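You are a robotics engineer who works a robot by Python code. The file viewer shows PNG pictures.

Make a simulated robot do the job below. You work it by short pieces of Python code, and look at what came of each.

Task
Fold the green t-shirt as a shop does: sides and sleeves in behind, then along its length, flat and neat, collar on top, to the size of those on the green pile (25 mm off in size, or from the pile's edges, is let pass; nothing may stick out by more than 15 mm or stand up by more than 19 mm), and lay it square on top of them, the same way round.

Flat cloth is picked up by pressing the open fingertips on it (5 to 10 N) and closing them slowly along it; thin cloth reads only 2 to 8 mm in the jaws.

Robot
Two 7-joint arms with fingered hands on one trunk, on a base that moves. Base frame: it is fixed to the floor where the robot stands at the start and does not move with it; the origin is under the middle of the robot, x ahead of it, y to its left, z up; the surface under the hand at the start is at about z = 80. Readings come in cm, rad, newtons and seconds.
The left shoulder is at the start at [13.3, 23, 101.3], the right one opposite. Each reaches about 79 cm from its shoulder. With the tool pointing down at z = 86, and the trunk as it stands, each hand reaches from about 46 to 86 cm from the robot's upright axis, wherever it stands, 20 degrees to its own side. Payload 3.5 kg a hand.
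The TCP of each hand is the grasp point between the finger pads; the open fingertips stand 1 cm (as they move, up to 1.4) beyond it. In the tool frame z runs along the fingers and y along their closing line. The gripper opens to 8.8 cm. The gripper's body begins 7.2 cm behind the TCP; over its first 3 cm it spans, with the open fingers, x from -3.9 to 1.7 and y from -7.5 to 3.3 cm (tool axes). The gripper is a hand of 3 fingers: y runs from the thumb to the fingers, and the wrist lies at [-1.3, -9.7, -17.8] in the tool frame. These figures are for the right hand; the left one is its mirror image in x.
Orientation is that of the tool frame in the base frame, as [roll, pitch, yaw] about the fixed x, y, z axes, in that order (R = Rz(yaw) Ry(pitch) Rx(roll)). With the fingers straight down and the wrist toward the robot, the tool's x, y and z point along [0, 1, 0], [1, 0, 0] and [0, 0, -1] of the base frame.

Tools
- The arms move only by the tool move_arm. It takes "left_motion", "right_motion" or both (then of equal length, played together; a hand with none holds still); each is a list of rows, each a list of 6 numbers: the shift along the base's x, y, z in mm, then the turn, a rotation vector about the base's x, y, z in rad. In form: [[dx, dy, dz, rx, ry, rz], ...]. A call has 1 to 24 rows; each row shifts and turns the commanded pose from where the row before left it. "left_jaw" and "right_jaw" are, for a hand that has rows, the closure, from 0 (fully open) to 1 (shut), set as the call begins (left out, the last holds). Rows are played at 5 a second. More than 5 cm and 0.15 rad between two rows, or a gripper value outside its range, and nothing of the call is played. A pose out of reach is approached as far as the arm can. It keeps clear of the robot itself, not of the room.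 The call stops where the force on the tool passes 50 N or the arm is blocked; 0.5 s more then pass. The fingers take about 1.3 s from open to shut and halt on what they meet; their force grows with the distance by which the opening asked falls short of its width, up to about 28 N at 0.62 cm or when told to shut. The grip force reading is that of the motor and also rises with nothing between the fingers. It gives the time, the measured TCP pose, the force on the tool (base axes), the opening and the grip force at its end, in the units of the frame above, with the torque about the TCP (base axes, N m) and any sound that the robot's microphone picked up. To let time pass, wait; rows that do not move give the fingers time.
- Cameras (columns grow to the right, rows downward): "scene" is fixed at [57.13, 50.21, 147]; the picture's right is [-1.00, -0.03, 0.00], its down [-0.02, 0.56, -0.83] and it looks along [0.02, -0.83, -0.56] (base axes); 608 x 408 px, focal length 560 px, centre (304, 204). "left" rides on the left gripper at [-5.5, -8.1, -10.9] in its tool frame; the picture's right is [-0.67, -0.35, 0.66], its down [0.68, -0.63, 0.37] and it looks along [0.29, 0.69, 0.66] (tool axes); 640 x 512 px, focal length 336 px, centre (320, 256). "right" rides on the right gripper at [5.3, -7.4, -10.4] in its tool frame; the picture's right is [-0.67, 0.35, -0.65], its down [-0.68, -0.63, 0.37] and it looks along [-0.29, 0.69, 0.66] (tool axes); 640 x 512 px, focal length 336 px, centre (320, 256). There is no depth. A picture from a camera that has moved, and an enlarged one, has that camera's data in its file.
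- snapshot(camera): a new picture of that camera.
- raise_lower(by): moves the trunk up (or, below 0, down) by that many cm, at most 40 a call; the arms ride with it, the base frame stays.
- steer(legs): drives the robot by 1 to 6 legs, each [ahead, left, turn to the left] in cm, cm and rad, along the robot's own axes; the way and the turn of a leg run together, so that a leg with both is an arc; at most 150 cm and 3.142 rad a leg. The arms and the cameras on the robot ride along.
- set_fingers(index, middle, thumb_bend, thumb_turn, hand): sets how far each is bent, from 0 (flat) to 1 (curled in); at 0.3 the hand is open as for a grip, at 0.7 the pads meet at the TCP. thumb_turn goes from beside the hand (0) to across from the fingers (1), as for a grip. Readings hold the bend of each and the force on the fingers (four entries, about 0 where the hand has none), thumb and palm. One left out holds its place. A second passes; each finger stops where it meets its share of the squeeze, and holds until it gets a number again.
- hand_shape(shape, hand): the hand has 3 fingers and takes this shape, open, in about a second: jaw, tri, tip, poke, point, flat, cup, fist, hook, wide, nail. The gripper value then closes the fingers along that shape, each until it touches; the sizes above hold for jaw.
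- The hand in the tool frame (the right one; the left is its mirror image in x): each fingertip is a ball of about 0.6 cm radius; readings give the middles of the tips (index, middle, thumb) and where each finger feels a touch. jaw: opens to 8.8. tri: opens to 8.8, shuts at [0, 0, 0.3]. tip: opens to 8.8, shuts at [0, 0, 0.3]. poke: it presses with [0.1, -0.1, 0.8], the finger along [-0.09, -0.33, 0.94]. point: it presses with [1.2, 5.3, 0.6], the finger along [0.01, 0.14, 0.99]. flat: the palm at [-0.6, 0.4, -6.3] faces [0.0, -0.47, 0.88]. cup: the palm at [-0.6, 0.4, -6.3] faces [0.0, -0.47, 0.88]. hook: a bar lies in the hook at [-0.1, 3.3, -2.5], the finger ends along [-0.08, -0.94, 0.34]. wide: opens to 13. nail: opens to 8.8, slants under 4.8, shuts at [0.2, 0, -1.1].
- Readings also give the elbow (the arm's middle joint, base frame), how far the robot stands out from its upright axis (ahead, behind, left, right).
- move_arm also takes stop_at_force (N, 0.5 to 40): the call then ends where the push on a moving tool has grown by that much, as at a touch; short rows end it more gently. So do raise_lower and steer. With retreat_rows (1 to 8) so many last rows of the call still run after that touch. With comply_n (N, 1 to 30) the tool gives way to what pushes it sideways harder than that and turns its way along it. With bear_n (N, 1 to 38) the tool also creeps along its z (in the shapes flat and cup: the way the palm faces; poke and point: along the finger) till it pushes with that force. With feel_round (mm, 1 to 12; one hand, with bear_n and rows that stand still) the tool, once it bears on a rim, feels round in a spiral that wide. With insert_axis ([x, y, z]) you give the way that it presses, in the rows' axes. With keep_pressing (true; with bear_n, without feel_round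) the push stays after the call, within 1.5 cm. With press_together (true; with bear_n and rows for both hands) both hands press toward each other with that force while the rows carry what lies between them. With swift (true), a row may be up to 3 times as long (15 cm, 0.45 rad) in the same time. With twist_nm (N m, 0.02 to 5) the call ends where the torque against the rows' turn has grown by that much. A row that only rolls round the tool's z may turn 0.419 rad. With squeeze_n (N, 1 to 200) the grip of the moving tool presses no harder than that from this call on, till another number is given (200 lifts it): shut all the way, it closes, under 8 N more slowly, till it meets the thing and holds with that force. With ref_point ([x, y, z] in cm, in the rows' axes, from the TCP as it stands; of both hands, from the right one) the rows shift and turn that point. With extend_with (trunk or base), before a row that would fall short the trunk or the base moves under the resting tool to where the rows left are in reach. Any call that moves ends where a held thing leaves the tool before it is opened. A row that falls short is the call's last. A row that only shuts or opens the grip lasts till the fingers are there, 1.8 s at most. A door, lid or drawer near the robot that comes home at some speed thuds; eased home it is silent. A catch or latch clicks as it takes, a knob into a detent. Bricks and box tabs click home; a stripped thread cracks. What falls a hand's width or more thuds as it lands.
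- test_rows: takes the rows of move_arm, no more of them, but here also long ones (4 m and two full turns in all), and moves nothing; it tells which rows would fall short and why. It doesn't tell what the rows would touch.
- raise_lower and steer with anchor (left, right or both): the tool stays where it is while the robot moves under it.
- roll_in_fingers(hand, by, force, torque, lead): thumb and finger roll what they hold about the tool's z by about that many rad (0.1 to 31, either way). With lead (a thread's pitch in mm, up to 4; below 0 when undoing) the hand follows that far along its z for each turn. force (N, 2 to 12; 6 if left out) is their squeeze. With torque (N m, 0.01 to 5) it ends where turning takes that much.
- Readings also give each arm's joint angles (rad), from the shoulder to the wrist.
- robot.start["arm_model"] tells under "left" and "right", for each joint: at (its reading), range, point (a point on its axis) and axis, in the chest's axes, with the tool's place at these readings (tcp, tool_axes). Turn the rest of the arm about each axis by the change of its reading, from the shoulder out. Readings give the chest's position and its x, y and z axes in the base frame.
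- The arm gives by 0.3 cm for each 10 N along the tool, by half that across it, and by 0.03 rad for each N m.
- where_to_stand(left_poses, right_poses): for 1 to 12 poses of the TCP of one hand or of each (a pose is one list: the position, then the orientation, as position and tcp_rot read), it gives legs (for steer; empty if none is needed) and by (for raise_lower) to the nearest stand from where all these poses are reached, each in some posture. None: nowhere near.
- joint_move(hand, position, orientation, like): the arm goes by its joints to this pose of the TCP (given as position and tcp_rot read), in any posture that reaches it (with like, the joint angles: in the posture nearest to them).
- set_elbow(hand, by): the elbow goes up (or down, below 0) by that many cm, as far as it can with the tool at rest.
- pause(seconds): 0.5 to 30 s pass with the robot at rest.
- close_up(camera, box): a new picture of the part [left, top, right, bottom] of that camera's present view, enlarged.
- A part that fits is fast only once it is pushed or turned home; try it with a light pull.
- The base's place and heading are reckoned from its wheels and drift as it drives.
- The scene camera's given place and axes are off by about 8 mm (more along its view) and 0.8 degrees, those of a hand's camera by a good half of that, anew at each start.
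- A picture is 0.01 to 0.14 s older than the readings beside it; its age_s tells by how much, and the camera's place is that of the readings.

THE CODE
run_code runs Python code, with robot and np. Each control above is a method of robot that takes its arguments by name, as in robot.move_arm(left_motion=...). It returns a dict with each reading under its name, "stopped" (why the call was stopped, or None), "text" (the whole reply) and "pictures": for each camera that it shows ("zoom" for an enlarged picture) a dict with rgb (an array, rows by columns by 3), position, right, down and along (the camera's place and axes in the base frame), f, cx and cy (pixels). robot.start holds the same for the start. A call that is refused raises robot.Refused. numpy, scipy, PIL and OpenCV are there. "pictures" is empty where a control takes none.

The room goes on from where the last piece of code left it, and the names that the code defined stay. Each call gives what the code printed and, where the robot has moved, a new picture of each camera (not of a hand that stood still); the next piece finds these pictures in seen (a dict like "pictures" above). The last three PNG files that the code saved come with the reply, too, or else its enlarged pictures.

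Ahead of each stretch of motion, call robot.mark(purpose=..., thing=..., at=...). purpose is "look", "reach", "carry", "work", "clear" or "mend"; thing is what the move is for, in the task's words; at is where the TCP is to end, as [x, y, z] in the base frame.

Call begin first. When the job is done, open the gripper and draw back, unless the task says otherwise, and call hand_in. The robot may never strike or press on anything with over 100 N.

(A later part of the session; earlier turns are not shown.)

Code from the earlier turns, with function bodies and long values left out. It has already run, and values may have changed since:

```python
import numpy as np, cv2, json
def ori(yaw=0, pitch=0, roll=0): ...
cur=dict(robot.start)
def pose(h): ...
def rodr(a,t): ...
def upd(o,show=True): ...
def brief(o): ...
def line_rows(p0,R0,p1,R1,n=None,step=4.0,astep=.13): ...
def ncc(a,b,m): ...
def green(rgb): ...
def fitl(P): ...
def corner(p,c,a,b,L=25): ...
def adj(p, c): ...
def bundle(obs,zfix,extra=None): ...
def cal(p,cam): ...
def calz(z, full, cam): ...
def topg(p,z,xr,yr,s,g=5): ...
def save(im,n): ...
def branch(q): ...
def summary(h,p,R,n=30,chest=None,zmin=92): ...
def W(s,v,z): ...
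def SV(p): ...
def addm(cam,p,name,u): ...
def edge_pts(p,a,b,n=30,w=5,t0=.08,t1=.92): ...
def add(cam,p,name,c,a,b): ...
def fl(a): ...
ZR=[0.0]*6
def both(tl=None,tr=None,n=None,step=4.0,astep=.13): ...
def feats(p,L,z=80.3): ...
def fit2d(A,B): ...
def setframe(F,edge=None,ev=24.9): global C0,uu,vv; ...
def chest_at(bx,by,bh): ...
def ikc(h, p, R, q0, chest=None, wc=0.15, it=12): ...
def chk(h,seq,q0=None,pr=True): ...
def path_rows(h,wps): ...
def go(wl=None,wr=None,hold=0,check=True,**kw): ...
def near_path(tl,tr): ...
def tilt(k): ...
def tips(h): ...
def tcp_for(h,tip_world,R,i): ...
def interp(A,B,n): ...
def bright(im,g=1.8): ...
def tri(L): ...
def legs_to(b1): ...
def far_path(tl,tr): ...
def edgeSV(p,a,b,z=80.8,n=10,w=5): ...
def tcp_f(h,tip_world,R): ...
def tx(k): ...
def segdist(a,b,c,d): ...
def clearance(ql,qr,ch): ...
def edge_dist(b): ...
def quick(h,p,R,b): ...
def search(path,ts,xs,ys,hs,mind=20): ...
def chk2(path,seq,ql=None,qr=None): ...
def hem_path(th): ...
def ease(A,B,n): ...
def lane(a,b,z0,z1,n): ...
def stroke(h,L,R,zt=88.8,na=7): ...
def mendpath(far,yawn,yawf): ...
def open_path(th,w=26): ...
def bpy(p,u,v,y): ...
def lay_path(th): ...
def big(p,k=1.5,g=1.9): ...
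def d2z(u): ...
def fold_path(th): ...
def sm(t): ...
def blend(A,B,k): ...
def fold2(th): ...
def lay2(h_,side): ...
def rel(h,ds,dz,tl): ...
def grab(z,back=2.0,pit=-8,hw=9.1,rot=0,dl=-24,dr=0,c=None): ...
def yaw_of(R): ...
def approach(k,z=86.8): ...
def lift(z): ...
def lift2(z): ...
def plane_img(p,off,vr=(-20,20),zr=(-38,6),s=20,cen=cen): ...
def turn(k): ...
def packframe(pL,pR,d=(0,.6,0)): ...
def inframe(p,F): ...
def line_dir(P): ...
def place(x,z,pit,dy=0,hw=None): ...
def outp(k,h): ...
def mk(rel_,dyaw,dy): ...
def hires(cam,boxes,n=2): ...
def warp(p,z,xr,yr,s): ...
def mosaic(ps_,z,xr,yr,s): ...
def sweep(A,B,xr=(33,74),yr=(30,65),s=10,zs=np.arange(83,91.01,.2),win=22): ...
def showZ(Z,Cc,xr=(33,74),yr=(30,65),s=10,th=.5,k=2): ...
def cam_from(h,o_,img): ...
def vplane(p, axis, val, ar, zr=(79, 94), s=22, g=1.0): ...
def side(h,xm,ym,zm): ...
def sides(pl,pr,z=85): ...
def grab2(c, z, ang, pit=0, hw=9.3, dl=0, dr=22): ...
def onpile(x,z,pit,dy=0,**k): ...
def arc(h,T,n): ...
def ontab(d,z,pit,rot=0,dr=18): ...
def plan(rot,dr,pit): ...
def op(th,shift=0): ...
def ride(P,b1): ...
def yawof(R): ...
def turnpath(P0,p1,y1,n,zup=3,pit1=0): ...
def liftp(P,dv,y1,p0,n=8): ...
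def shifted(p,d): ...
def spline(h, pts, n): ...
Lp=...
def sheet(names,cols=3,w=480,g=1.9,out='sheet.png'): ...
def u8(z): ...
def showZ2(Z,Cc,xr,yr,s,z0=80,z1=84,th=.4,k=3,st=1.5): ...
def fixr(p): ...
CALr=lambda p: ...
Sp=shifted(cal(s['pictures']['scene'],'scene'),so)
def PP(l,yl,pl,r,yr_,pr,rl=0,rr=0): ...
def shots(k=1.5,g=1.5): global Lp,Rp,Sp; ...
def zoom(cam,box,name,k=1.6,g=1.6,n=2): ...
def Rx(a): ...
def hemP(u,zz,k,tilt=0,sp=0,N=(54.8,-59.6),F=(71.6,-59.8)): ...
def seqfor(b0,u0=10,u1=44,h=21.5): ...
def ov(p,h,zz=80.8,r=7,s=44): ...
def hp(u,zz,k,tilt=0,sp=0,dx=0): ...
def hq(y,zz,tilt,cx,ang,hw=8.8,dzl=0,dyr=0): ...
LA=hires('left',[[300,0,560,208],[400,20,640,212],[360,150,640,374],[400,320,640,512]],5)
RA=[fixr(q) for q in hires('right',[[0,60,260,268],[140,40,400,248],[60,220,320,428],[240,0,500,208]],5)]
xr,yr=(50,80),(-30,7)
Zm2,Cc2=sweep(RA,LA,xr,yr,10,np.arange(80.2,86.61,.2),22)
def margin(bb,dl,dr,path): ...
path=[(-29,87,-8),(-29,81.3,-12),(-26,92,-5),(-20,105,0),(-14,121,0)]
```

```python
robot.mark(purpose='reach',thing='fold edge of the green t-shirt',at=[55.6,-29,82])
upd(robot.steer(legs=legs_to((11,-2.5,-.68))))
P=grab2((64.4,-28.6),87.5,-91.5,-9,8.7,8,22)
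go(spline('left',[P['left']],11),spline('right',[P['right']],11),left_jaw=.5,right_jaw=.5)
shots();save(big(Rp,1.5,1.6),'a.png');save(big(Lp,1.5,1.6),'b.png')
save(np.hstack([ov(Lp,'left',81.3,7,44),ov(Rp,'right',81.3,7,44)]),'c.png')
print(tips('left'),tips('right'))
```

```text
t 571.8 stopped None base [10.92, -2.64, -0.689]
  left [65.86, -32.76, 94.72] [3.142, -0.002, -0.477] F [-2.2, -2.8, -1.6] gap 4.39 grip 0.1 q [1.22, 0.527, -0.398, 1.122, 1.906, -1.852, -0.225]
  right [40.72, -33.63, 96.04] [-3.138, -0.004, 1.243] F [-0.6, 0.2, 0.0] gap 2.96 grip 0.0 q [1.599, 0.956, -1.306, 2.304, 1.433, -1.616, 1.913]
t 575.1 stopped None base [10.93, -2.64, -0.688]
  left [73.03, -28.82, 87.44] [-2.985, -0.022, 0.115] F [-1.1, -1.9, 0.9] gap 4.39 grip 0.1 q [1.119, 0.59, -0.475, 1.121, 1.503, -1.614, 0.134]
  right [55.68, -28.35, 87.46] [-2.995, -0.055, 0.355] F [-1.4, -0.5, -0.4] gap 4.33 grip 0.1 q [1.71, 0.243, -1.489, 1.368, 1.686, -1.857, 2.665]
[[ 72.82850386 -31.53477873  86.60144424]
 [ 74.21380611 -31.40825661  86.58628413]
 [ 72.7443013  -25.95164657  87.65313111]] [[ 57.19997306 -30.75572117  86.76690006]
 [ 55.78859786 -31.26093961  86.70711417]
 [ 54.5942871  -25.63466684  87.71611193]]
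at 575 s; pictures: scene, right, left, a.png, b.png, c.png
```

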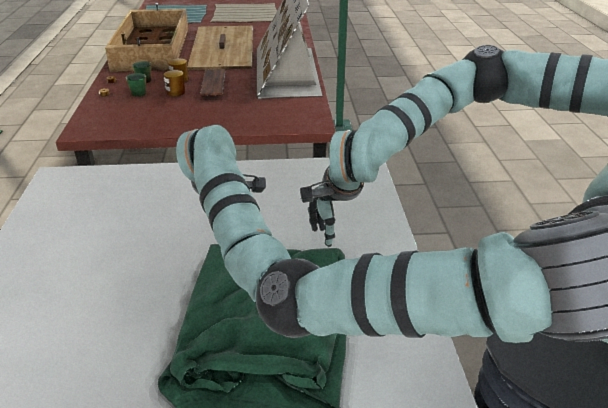

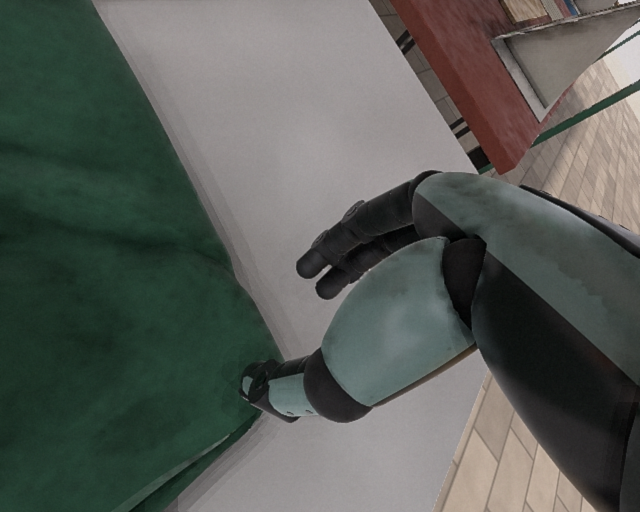

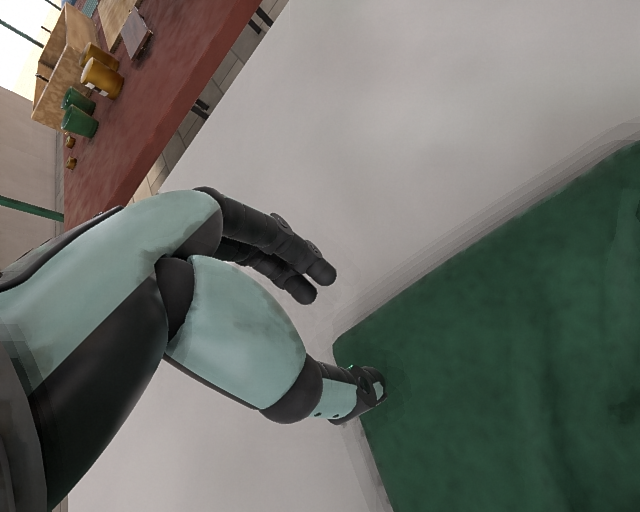

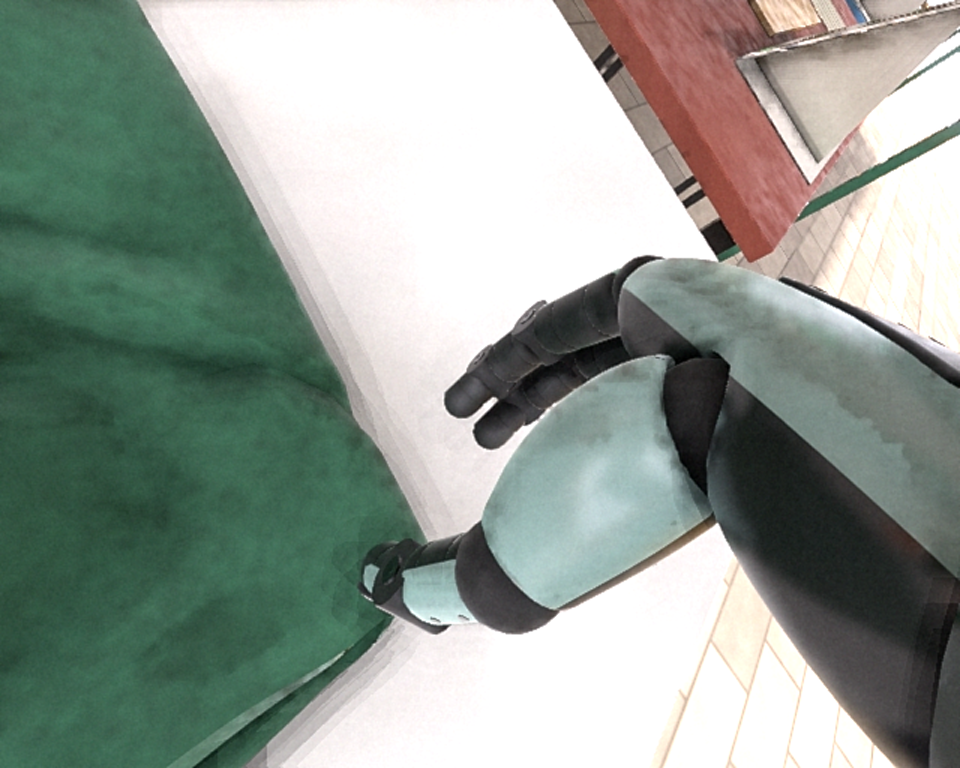

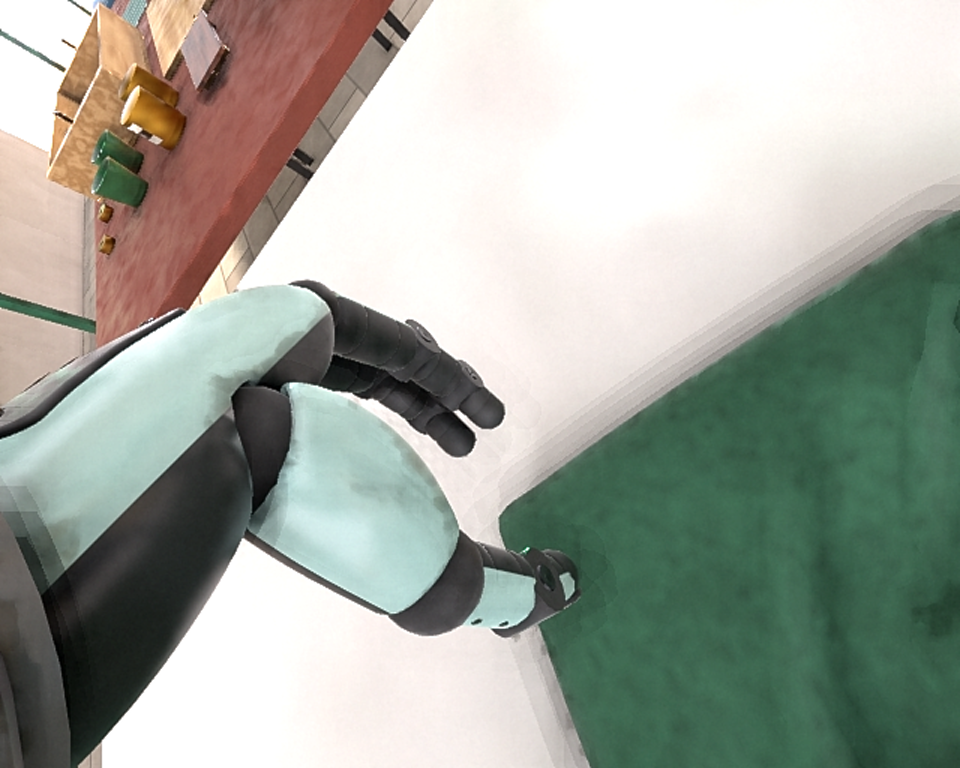

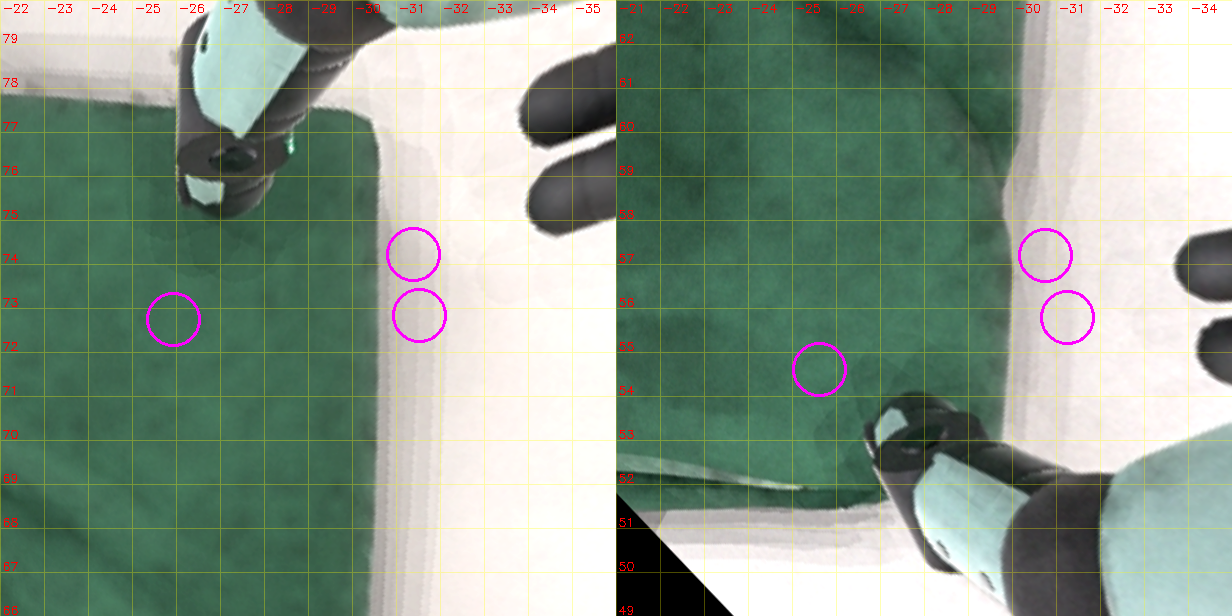

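```python
P=grab2((64.75,-29),81.7,-92,-12,8.75,8,22)
P['left'][0][1]=-29.1;P['right'][0][1]=-28.7
go(spline('left',[P['left']],6),spline('right',[P['right']],6))
upd(robot.move_arm(left_motion=[ZR]*4,right_motion=[ZR]*4,bear_n=6))
print(tips('right'),tips('left'),cur['left_finger forces'],cur['right_finger forces'])
zr=zoom('right',[120,200,460,472],'a.png',1.6,1.7,3);zl=zoom('left',[180,200,520,472],'b.png',1.6,1.7,3)
```

```text
t 576.8 stopped None base [10.93, -2.64, -0.688]
  left [73.56, -29.13, 81.71] [-2.939, -0.024, 0.105] F [-1.3, -0.9, 0.0] gap 4.41 grip 0.0 q [1.115, 0.511, -0.504, 0.934, 1.419, -1.496, -0.016]
  right [56.02, -28.72, 81.68] [-2.947, -0.079, 0.344] F [-0.3, -0.4, 0.2] gap 4.37 grip 0.2 q [1.588, 0.206, -1.51, 1.279, 1.541, -1.719, 2.587]
t 577.9 stopped None base [10.93, -2.65, -0.688]
  left [73.52, -29.1, 81.56] [-2.941, -0.026, 0.099] F [0.7, -2.4, 7.5] gap 4.39 grip 0.1 q [1.114, 0.508, -0.503, 0.923, 1.419, -1.487, -0.033]
  right [55.99, -28.71, 81.6] [-2.952, -0.08, 0.344] F [0.6, -1.8, 6.0] gap 4.45 grip 0.0 q [1.587, 0.201, -1.511, 1.272, 1.536, -1.717, 2.587]
[[ 57.49713898 -31.0915673   80.80321316]
 [ 56.08242126 -31.58152092  80.70667704]
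 [ 55.02342954 -26.02467442  81.90392116]] [[ 73.31677544 -31.78993289  80.71143604]
 [ 74.6646402  -31.66541286  80.59162215]
 [ 73.19111841 -26.26800302  81.84254201]] [7.6, 0.0, 0.1, 0.1, 0.0, 0.0] [0.0, 5.0, 0.0, 0.0, 0.0, 0.0]
at 578 s; pictures: scene, right, left, a.png, b.png
```

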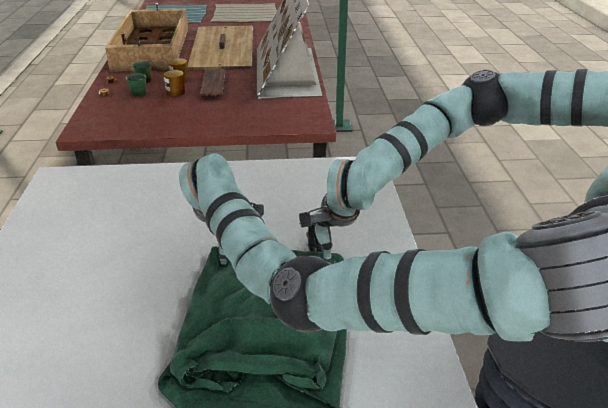

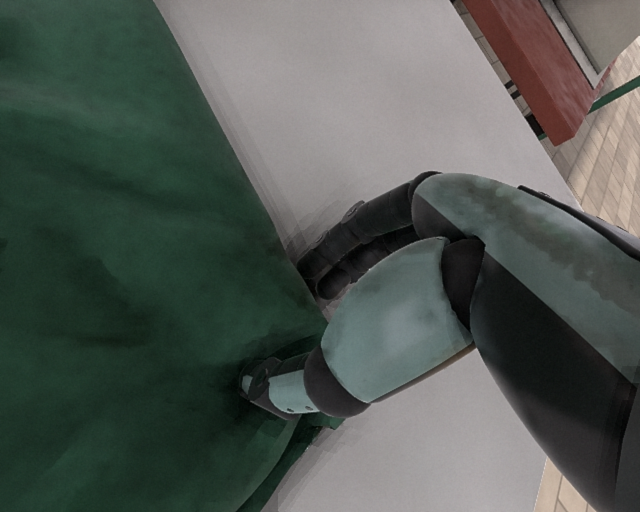

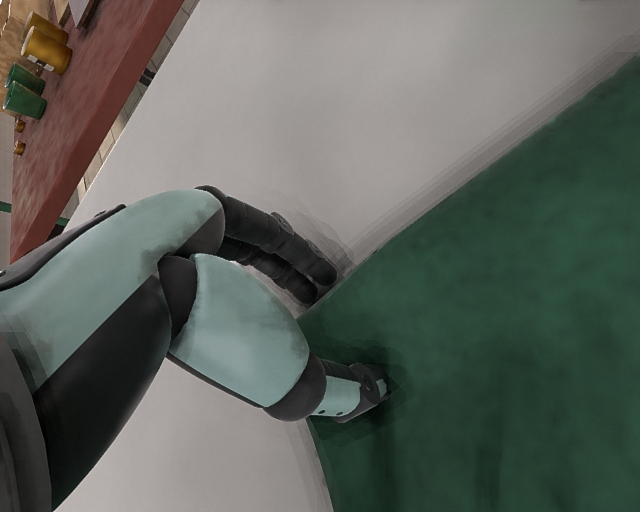

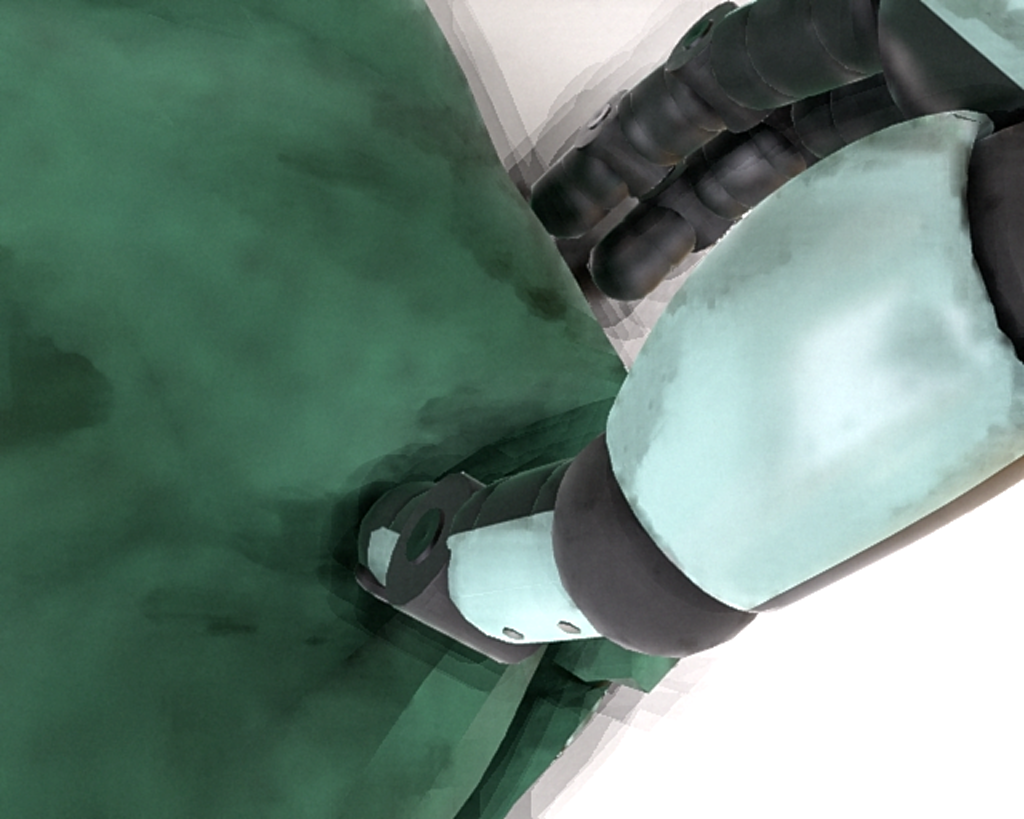

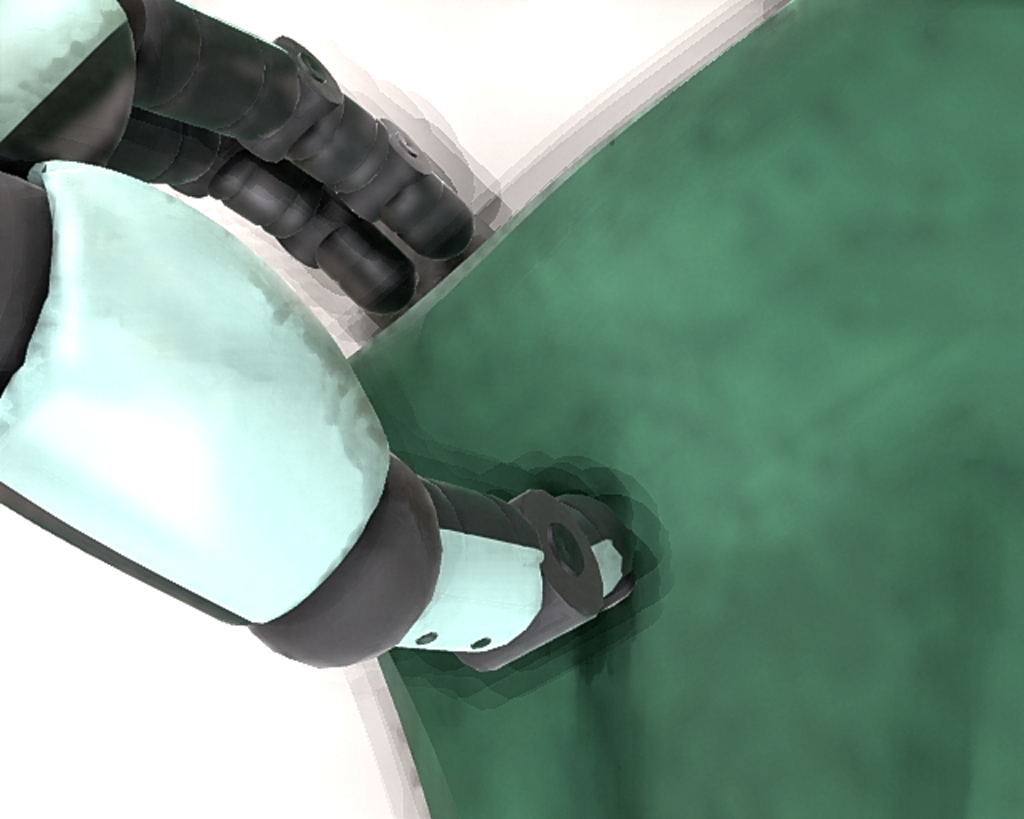

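```python
def cr(yaw): 
    a=np.radians(yaw);return [[-1.5*np.cos(a),-1.5*np.sin(a),-.3,0,0,0]]*10+[ZR]*2
upd(robot.move_arm(left_motion=cr(-84),right_motion=cr(-70),left_jaw=1,right_jaw=1,squeeze_n=7.5,bear_n=6))
print(cur['right_fingertips'],cur['left_fingertips'])
zr=zoom('right',[120,200,460,472],'a.png',1.6,1.8,3);zl=zoom('left',[180,200,520,472],'b.png',1.6,1.8,3)
```

```text
t 580.9 stopped None base [10.92, -2.64, -0.688]
  left [73.18, -27.56, 81.33] [-2.932, -0.026, 0.097] F [-2.2, -2.6, 5.4] gap 0.13 grip 7.3 q [1.068, 0.545, -0.501, 1.007, 1.433, -1.517, 0.002]
  right [55.47, -27.32, 81.47] [-2.946, -0.08, 0.342] F [-0.6, -1.3, 6.0] gap 0.04 grip 7.5 q [1.588, 0.187, -1.517, 1.295, 1.546, -1.735, 2.628]
[[0.47, 0.19, 0.36], [-0.87, 0.24, 0.39], [0.09, -1.69, 0.27]] [[-0.51, 0.01, 0.24], [0.92, 0.0, 0.42], [0.12, -1.87, 0.32]]
at 581 s; pictures: scene, right, left, a.png, b.png
```

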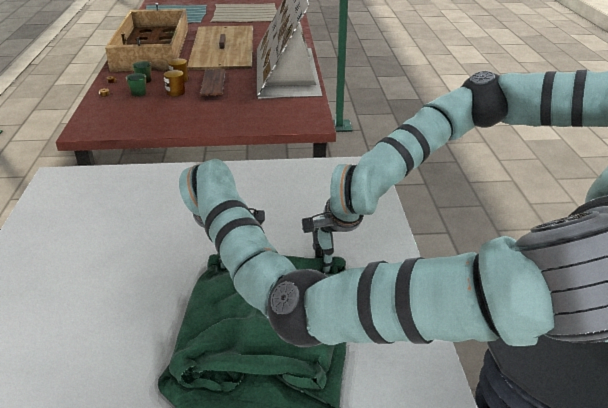

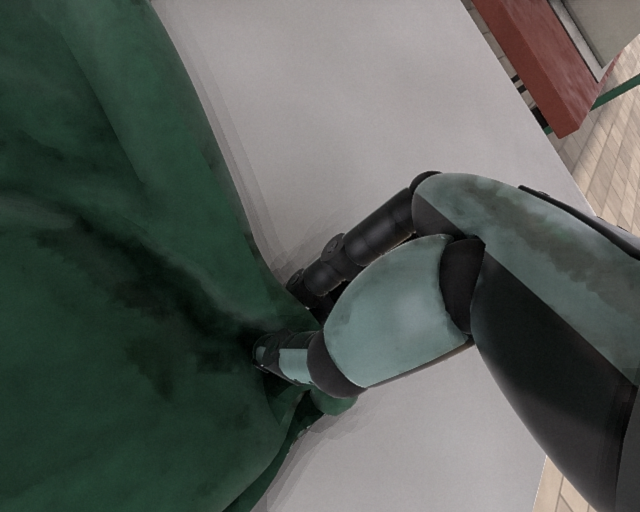

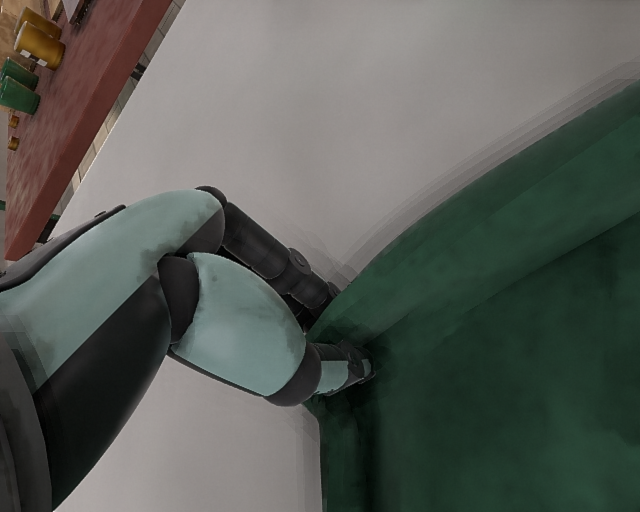

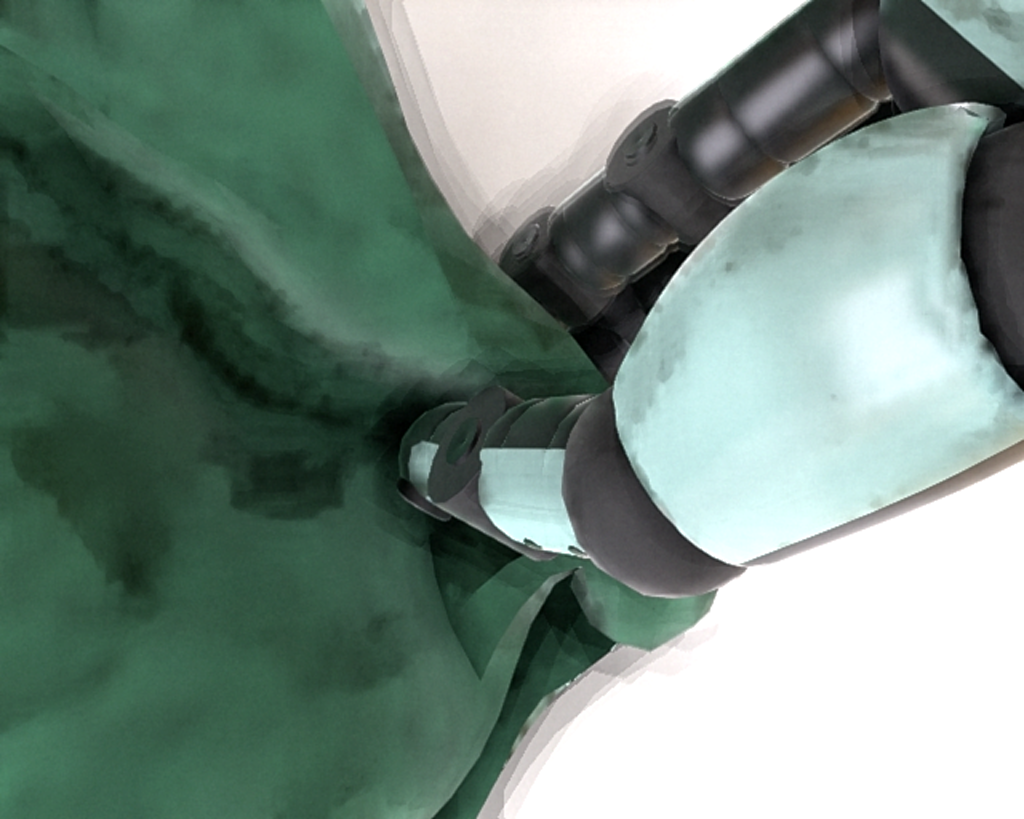

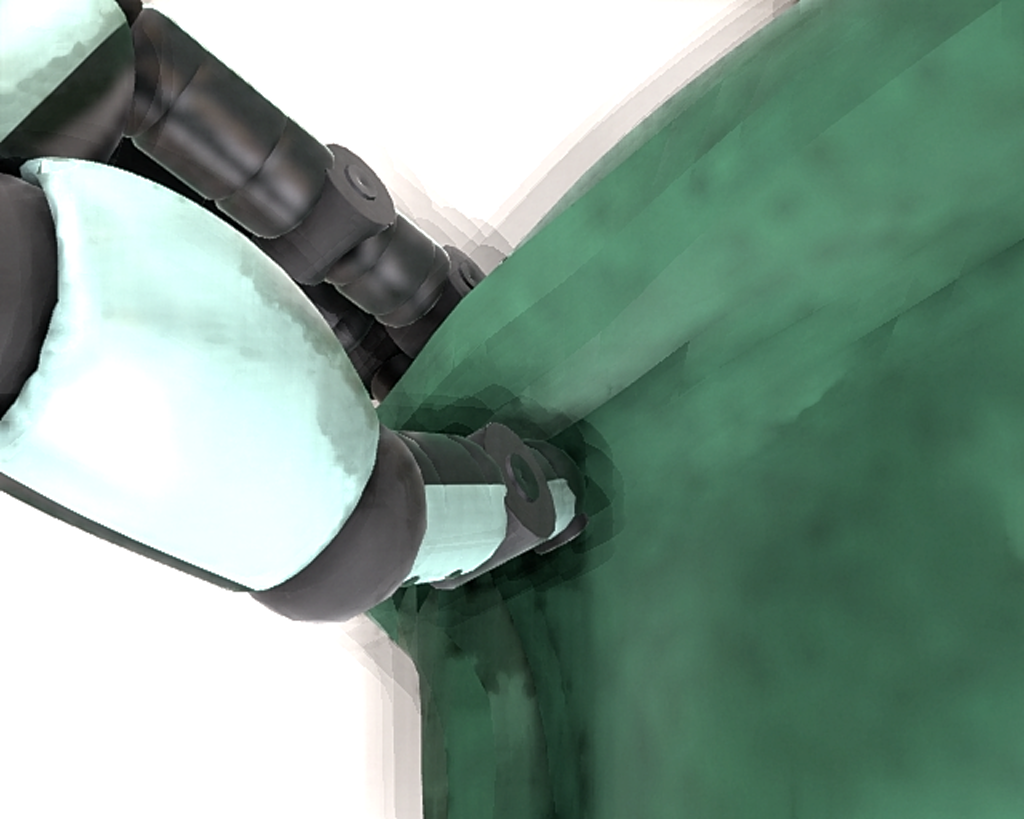

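```python
b=cur['robot x, y, heading'];HW2=8.9
def G2(c,z,ang,pit=0,dl=8,dr=22,hw=None): return grab2(c,z,ang,pit,HW2 if hw is None else hw,dl,dr)
lift=[G2((64.35,-27.3),83.5,-91,-11),G2((64.4,-26.3),88,-91,-8),G2((64.4,-24),95,-91,-4),G2((64.3,-20.5),104,-91,0),G2((63.5,-17),113,-90,0),G2((62,-16),121,-86,0)]
ql,qr=chk2(None,[(P,b) for P in lift])
def rel(bb,x,y): 
    c,s_=np.cos(bb[2]),np.sin(bb[2]);return (bb[0]+c*x-s_*y,bb[1]+s_*x+c*y)
hd=np.degrees(b[2])
turn=[G2(rel(b,48,15),121,hd-32),G2(rel(b,47.5,7),121,hd-15),G2(rel(b,47,1),121,hd+.5)]
ql,qr=chk2(None,[(P,b) for P in turn],ql,qr)
bb=(-4.5,46,.04)
land=[(55,121,10),(66,120.6,22),(74.6,119.8,29),(74.7,116,29),(71,112.2,25),(64,109.5,18),(54.3,105.1,8),(47.6,101.6,5),(44,96,8),(40.1,90.2,20),(37.7,85.8,32),(36,88.9,19),(41.2,96,2)]
_=chk2(None,[(onpile(x,z,p,.8,hw=HW2,dl=8,dr=22),bb) for x,z,p in land],ql,qr)
```

```text
[10.92 -2.64 -0.69] L err 0.0 m 0.98 [ 1.1  0.6 -0.5  1.   1.5 -1.5  0.1] ez 100 | R err 0.0 m 0.38 [ 1.6  0.2 -1.5  1.3  1.6 -1.8  2.6] ez 109 | clear 18
 [10.92 -2.64 -0.69] L err 0.0 m 1.07 [ 1.1  0.7 -0.5  1.2  1.6 -1.6  0.1] ez 101 | R err 0.0 m 0.31 [ 1.8  0.2 -1.5  1.3  1.7 -1.9  2.7] ez 113 | clear 18
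 [10.92 -2.64 -0.69] L err 0.0 m 1.14 [ 1.1  0.8 -0.5  1.3  1.7 -1.7  0.2] ez 104 | R err 0.0 m 0.31 [ 2.1  0.2 -1.7  1.4  2.  -1.8  2.7] ez 122 | clear 18
 [10.92 -2.64 -0.69] L err 0.0 m 0.92 [ 1.2  1.  -0.4  1.5  1.9 -1.7  0.3] ez 108 | R err 0.0 m 0.36 [ 2.4  0.1 -1.7  1.3  2.3 -1.8  2.6] ez 129 | clear 18
 [10.92 -2.64 -0.69] L err 0.0 m 0.69 [ 1.3  1.1 -0.4  1.5  2.2 -1.9  0.4] ez 114 | R err 0.0 m 0.37 [ 2.5  0.1 -1.6  1.1  2.5 -2.1  2.6] ez 132 | clear 18
 [10.92 -2.64 -0.69] L err 0.0 m 0.54 [ 1.6  1.2 -0.5  1.4  2.3 -2.   0.6] ez 119 | R err 0.0 m 0.31 [ 2.6  0.2 -1.5  1.1  2.6 -2.2  2.6] ez 135 | clear 18
 [10.92 -2.64 -0.69] L err 0.0 m 0.67 [ 1.7  1.2 -0.7  1.6  2.2 -1.9  1. ] ez 122 | R err 0.0 m 0.52 [ 2.4  0.5 -1.4  1.5  2.3 -2.1  2.3] ez 135 | clear 18
 [10.92 -2.64 -0.69] L err 0.0 m 0.70 [ 1.9  1.2 -1.   1.8  2.2 -2.   1.6] ez 126 | R err 0.0 m 0.66 [ 2.2  0.9 -1.2  1.8  2.2 -2.   1.9] ez 131 | clear 18
 [10.92 -2.64 -0.69] L err 0.0 m 0.61 [ 2.2  1.  -1.3  1.8  2.3 -2.1  2.1] ez 132 | R err 0.0 m 0.68 [ 2.   1.1 -1.   1.8  2.2 -1.9  1.5] ez 127 | clear 18
 [-4.5e+00  4.6e+01  4.0e-02] L err 0.0 m 0.94 [ 2.   0.8 -1.2  1.5  1.8 -1.9  1.8] ez 127 | R err 0.0 m 1.01 [ 1.8  0.9 -0.9  1.5  1.8 -1.7  1.1] ez 123 | clear 18
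 [-4.5e+00  4.6e+01  4.0e-02] L err 0.0 m 1.04 [ 1.9  0.6 -1.   1.1  1.3 -1.6  1.5] ez 122 | R err 0.0 m 1.10 [ 1.8  0.7 -0.8  1.1  1.4 -1.4  0.7] ez 120 | clear 18
 [-4.5e+00  4.6e+01  4.0e-02] L err 0.0 m 0.43 [ 1.9  0.4 -1.   0.5  1.  -1.1  1.1] ez 122 | R err 0.0 m 0.45 [ 1.9  0.4 -0.7  0.5  1.2 -1.   0.2] ez 121 | clear 18
 [-4.5e+00  4.6e+01  4.0e-02] L err 0.0 m 0.57 [ 1.8  0.4 -1.   0.6  0.9 -1.1  1.2] ez 119 | R err 0.0 m 0.59 [ 1.8  0.5 -0.7  0.6  1.2 -1.   0.3] ez 118 | clear 18
 [-4.5e+00  4.6e+01  4.0e-02] L err 0.0 m 0.91 [ 1.7  0.5 -0.9  1.   0.9 -1.4  1.4] ez 116 | R err 0.0 m 0.96 [ 1.6  0.6 -0.7  1.   1.1 -1.2  0.6] ez 114 | clear 18
 [-4.5e+00  4.6e+01  4.0e-02] L err 0.0 m 1.00 [ 1.6  0.6 -0.9  1.4  1.1 -1.7  1.6] ez 113 | R err 0.0 m 1.10 [ 1.5  0.7 -0.7  1.4  1.2 -1.4  0.9] ez 112 | clear 18
 [-4.5e+00  4.6e+01  4.0e-02] L err 0.0 m 0.79 [ 1.5  0.7 -0.9  1.7  1.5 -2.1  2. ] ez 112 | R err 0.0 m 0.76 [ 1.4  0.8 -0.8  1.8  1.5 -1.7  1.2] ez 110 | clear 18
 [-4.5e+00  4.6e+01  4.0e-02] L err 0.0 m 0.52 [ 1.5  0.8 -1.1  2.   1.6 -2.1  2.2] ez 114 | R err 0.0 m 0.49 [ 1.3  0.9 -0.8  2.   1.5 -1.7  1.4] ez 110 | clear 18
 [-4.5e+00  4.6e+01  4.0e-02] L err 0.0 m 0.35 [ 1.5  0.8 -1.2  2.2  1.4 -2.1  2.4] ez 112 | R err 0.0 m 0.30 [ 1.1  0.9 -0.9  2.2  1.3 -1.7  1.5] ez 106 | clear 18
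 [-4.5e+00  4.6e+01  4.0e-02] L err 0.0 m 0.20 [ 1.   0.7 -1.1  2.3  1.  -2.4  2.4] ez 97 | R err 0.0 m 0.12 [ 0.8  0.8 -0.9  2.4  0.7 -1.7  1.5] ez 97 | clear 18
 [-4.5e+00  4.6e+01  4.0e-02] L err 0.0 m 0.22 [ 0.7  0.6 -1.2  2.3  0.2 -2.2  2.2] ez 90 | R err 0.0 m 0.12 [ 0.5  0.8 -1.   2.4  0.1 -1.5  1.4] ez 91 | clear 18
 [-4.5e+00  4.6e+01  4.0e-02] L err 0.0 m 0.13 [ 0.5  0.3 -0.8  2.4  0.4 -2.3  1.8] ez 85 | R err 0.0 m 0.04 [ 0.3  0.3 -0.5  2.5  0.5 -1.9  0.9] ez 84 | clear 18
 [-4.5e+00  4.6e+01  4.0e-02] L err 0.0 m 0.09 [ 0.7 -0.3 -0.2  2.2  0.6 -2.7  1.3] ez 88 | R err 0.0 m 0.28 [ 0.9  0.6 -0.4  2.2  1.5 -2.3  1.5] ez 94 | clear 18
at 581 s; pictures: none, as the robot has not moved
```

```python
print(cur['trunk travel left (down, up)'])
robot.mark(purpose='carry',thing='folded green t-shirt',at=[37.7,38,85.8])
pr,Rr=pose('right');pl,Rl=pose('left')
wl=[(pl,Rl)]*2+spline('left',[k['left'] for k in lift[:3]],8);wr=[(pr,Rr)]*2+spline('right',[k['right'] for k in lift[:3]],8)
go(wl,wr,left_jaw=1,right_jaw=1,squeeze_n=18)
print(cur['right_fingertips'],cur['left_fingertips'])
shots();save(big(Sp,2,1.5),'a.png')
```

```text
[-21.1, 24.4]
t 584.4 stopped None base [10.93, -2.64, -0.688]
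  left [73.38, -24.06, 94.71] [-3.07, -0.007, 0.127] F [-0.9, -2.1, -0.8] gap 0.0 grip 18.5 q [1.068, 0.78, -0.387, 1.377, 1.695, -1.724, 0.26]
  right [55.48, -23.79, 94.69] [-3.082, -0.024, 0.363] F [0.2, 0.8, -0.8] gap 0.0 grip 18.0 q [1.918, 0.169, -1.482, 1.379, 1.918, -2.042, 2.819]
[[0.55, 0.09, 0.25], [-1.11, -0.01, 0.4], [0.08, -1.52, 0.33]] [[-0.48, -0.1, 0.23], [0.92, 0.0, 0.42], [0.16, -1.72, 0.31]]
at 585 s; pictures: scene, right, left, a.png
```

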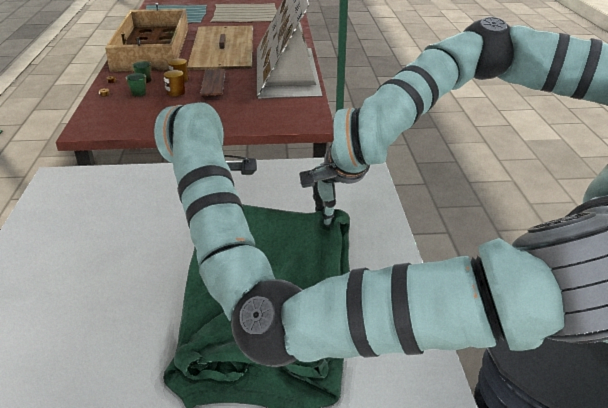

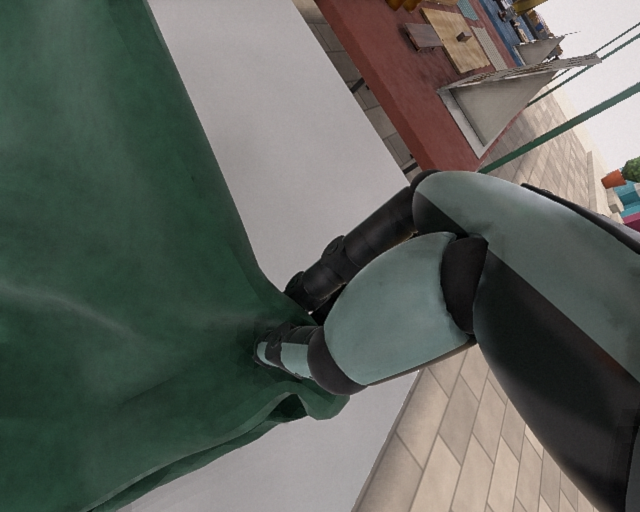

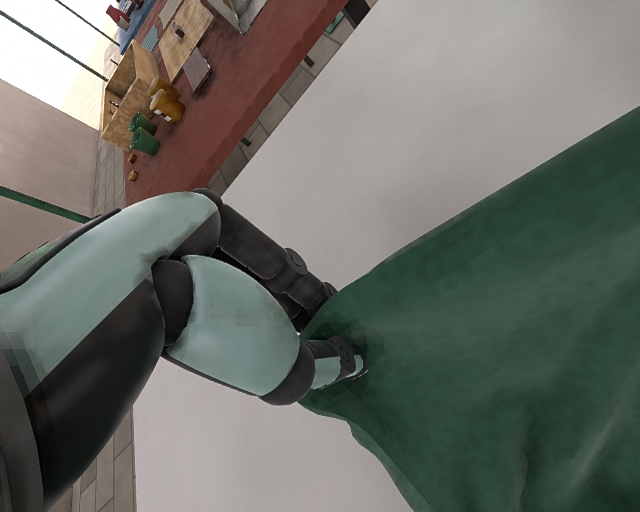

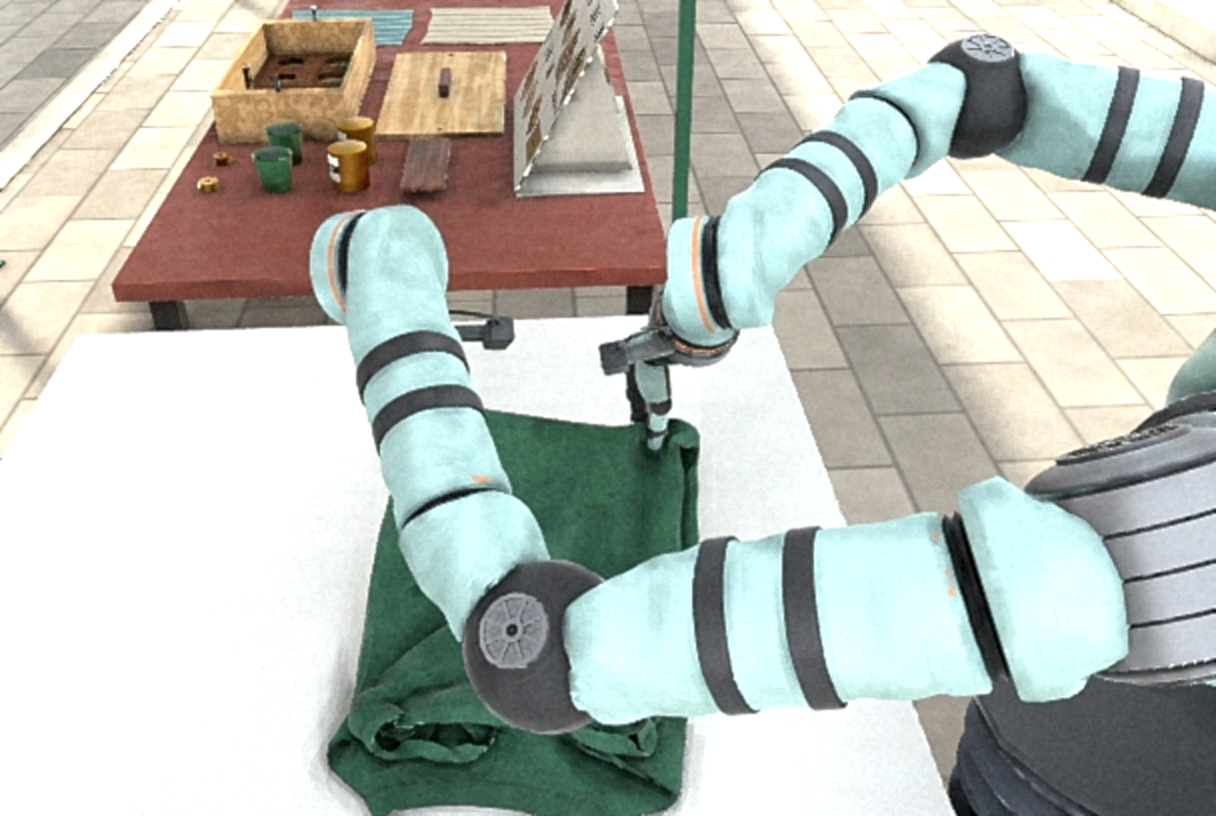

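```python
_ca=chest_at
cp=list(cur['chest position'])
for up in (8,):
    cur['chest position']=[cp[0],cp[1],cp[2]+up]
    print(chest_at(*b)[0] if isinstance(chest_at(*b),tuple) else chest_at(*b))
    ql,qr=chk2(None,[(P,b) for P in lift[3:]+turn])
    _=chk2(None,[(onpile(x,z,p,.8,hw=HW2,dl=8,dr=22),(-6,46,.04)) for x,z,p in land],ql,qr)
cur['chest position']=cp
```

```text
[ 12.7   -3.83 121.32]
 [10.92 -2.64 -0.69] L err 0.0 m 1.02 [ 1.   0.9 -0.3  1.5  1.8 -1.7  0.2] ez 110 | R err 0.0 m 0.29 [ 2.2  0.  -1.8  1.3  2.1 -1.7  2.7] ez 133 | clear 18
 [10.92 -2.64 -0.69] L err 0.0 m 0.86 [ 1.1  1.1 -0.3  1.6  2.  -1.8  0.4] ez 116 | R err 0.0 m 0.34 [ 2.4  0.1 -1.7  1.3  2.4 -1.8  2.7] ez 138 | clear 18
 [10.92 -2.64 -0.69] L err 0.0 m 0.70 [ 1.3  1.2 -0.4  1.6  2.2 -1.9  0.6] ez 122 | R err 0.0 m 0.39 [ 2.5  0.2 -1.6  1.3  2.4 -2.   2.6] ez 141 | clear 18
 [10.92 -2.64 -0.69] L err 0.0 m 0.69 [ 1.4  1.2 -0.6  1.8  2.  -1.8  1. ] ez 124 | R err 0.0 m 0.58 [ 2.4  0.5 -1.5  1.7  2.2 -1.9  2.4] ez 142 | clear 18
 [10.92 -2.64 -0.69] L err 0.0 m 0.52 [ 1.7  1.2 -0.9  2.   2.  -1.9  1.7] ez 129 | R err 0.0 m 0.53 [ 2.1  0.9 -1.3  2.   2.  -1.8  2. ] ez 137 | clear 18
 [10.92 -2.64 -0.69] L err 0.0 m 0.49 [ 2.   1.  -1.3  2.   2.1 -2.   2.2] ez 135 | R err 0.0 m 0.49 [ 1.9  1.1 -1.1  2.   2.  -1.7  1.5] ez 132 | clear 18
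 [-6.0e+00  4.6e+01  4.0e-02] L err 0.0 m 0.94 [ 1.8  0.8 -1.1  1.6  1.6 -1.9  1.9] ez 130 | R err 0.0 m 0.90 [ 1.7  0.9 -1.   1.6  1.6 -1.5  1.1] ez 127 | clear 18
 [-6.0e+00  4.6e+01  4.0e-02] L err 0.0 m 1.02 [ 1.7  0.6 -1.1  1.2  1.1 -1.5  1.6] ez 126 | R err 0.0 m 1.13 [ 1.6  0.7 -0.9  1.2  1.3 -1.2  0.8] ez 124 | clear 18
 [-6.0e+00  4.6e+01  4.0e-02] L err 0.0 m 0.49 [ 1.8  0.3 -1.   0.5  0.9 -1.   1.2] ez 125 | R err 0.0 m 0.54 [ 1.7  0.5 -0.8  0.6  1.2 -0.8  0.3] ez 124 | clear 18
 [-6.0e+00  4.6e+01  4.0e-02] L err 0.0 m 0.54 [ 1.7  0.3 -1.   0.6  0.8 -1.   1.3] ez 123 | R err 0.0 m 0.59 [ 1.6  0.5 -0.8  0.6  1.1 -0.8  0.3] ez 122 | clear 18
 [-6.0e+00  4.6e+01  4.0e-02] L err 0.0 m 0.85 [ 1.6  0.5 -1.   0.9  0.8 -1.2  1.4] ez 119 | R err 0.0 m 0.93 [ 1.5  0.6 -0.8  1.   1.  -1.   0.6] ez 119 | clear 18
 [-6.0e+00  4.6e+01  4.0e-02] L err 0.0 m 0.95 [ 1.4  0.5 -0.9  1.3  0.9 -1.6  1.6] ez 116 | R err 0.0 m 1.08 [ 1.4  0.7 -0.8  1.3  1.1 -1.2  0.8] ez 116 | clear 18
 [-6.0e+00  4.6e+01  4.0e-02] L err 0.0 m 0.83 [ 1.3  0.6 -0.9  1.7  1.2 -2.   1.9] ez 113 | R err 0.0 m 0.79 [ 1.2  0.8 -0.8  1.7  1.3 -1.5  1.1] ez 114 | clear 18
 [-6.0e+00  4.6e+01  4.0e-02] L err 0.0 m 0.58 [ 1.2  0.7 -1.   1.9  1.3 -2.1  2.1] ez 112 | R err 0.0 m 0.54 [ 1.1  0.9 -0.9  2.   1.2 -1.6  1.3] ez 113 | clear 18
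 [-6.0e+00  4.6e+01  4.0e-02] L err 0.0 m 0.46 [ 1.1  0.7 -1.   2.   1.1 -2.1  2.2] ez 108 | R err 0.0 m 0.41 [ 1.   0.9 -0.9  2.1  1.  -1.5  1.4] ez 108 | clear 18
 [-6.0e+00  4.6e+01  4.0e-02] L err 0.0 m 0.39 [ 0.8  0.6 -1.1  2.1  0.5 -2.   2.2] ez 100 | R err 0.0 m 0.31 [ 0.7  0.8 -1.   2.2  0.4 -1.4  1.4] ez 102 | clear 18
 [-6.0e+00  4.6e+01  4.0e-02] L err 0.0 m 0.47 [ 0.6  0.5 -1.2  2.  -0.1 -1.9  2.2] ez 96 | R err 0.0 m 0.37 [ 0.4  0.7 -1.   2.1 -0.2 -1.2  1.4] ez 98 | clear 18
 [-6.0e+00  4.6e+01  4.0e-02] L err 0.0 m 0.31 [ 0.5  0.4 -0.9  2.2  0.2 -2.   1.9] ez 94 | R err 0.0 m 0.22 [ 0.5  0.7 -0.9  2.3  0.3 -1.5  1.3] ez 98 | clear 18
 [-6.0e+00  4.6e+01  4.0e-02] L err 0.0 m 0.40 [ 0.6  0.1 -0.5  2.1  0.8 -2.5  1.7] ez 95 | R err 0.0 m 0.37 [ 0.8  0.7 -0.7  2.1  1.1 -1.8  1.3] ez 103 | clear 18
at 585 s; pictures: none, as the robot has not moved
```

```python
upd(robot.raise_lower(by=8))
K=[G2((64.2,-20.5),109,-91,0),G2((63.3,-17.5),115.5,-90,0),G2((61.3,-16.8),120.3,-85,0),G2(rel(b,48,15),121.3,hd-32),G2(rel(b,47.5,7),121.3,hd-15),G2(rel(b,47,1),121.3,hd+.5)]
def esp(h,pts,n):
    f=spline(h,pts,400);P0=pose(h)
    t=np.arange(1,n+1)/n;t=.55*t+.45*(t*t*(3-2*t))
    return [f[min(399,max(0,int(round(x*400))-1))] for x in t]
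# keep the two hands a fixed distance apart: interpolate centre, height and angle
from scipy.interpolate import PchipInterpolator as PI
c0=(pose('left')[0]+pose('right')[0])/2
Q=np.array([[c0[0],c0[1],c0[2],-91,-4],[64.2,-20.5,109,-91,0],[63.3,-17.5,115.5,-90,0],[61.3,-16.8,120.3,-85,0],[*rel(b,48,15),121.3,hd-32,0],[*rel(b,47.5,7),121.3,hd-15,0],[*rel(b,47,1),121.3,hd+.5,0]])
d=np.r_[0,np.cumsum(np.linalg.norm(np.diff(Q[:,:3],axis=0),axis=1))];f=PI(d,Q)
t=np.arange(1,25)/24;t=.5*t+.5*(t*t*(3-2*t))
K=[G2(q[:2],q[2],q[3],q[4]) for q in f(t*d[-1])]
go([k['left'] for k in K],[k['right'] for k in K])
print(cur['right_fingertips'],cur['left_fingertips'])
shots();save(big(Sp,2,1.5),'a.png')
```

```text
t 588.7 stopped None base [10.92, -2.64, -0.688]
  left [73.43, -24.15, 102.51] [-3.079, -0.012, 0.127] F [-1.0, -1.3, 0.2] gap 0.0 grip 18.5 q [1.096, 0.778, -0.562, 1.213, 1.723, -1.557, 0.134]
  right [55.49, -23.74, 102.58] [-3.082, -0.026, 0.361] F [0.1, 0.5, 0.0] gap 0.0 grip 18.2 q [1.976, 0.12, -1.688, 1.262, 1.963, -1.744, 2.63]
t 594.7 stopped None base [10.93, -2.64, -0.688]
  left [53.39, -24.86, 121.52] [3.142, -0.002, 1.026] F [-0.3, -1.1, -1.2] gap 0.0 grip 18.0 q [1.829, 0.969, -1.129, 1.941, 2.047, -2.093, 2.187]
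  right [42.19, -38.74, 121.47] [-3.142, 0.0, 1.276] F [0.5, -0.2, -1.0] gap 0.0 grip 17.5 q [1.548, 0.918, -0.782, 1.927, 1.948, -1.963, 1.539]
[[0.55, 0.09, 0.25], [-1.03, -0.19, 0.32], [0.54, -1.51, 0.32]] [[-0.48, -0.1, 0.23], [0.92, 0.0, 0.42], [0.29, -1.61, 0.25]]
at 595 s; pictures: scene, right, left, a.png
```

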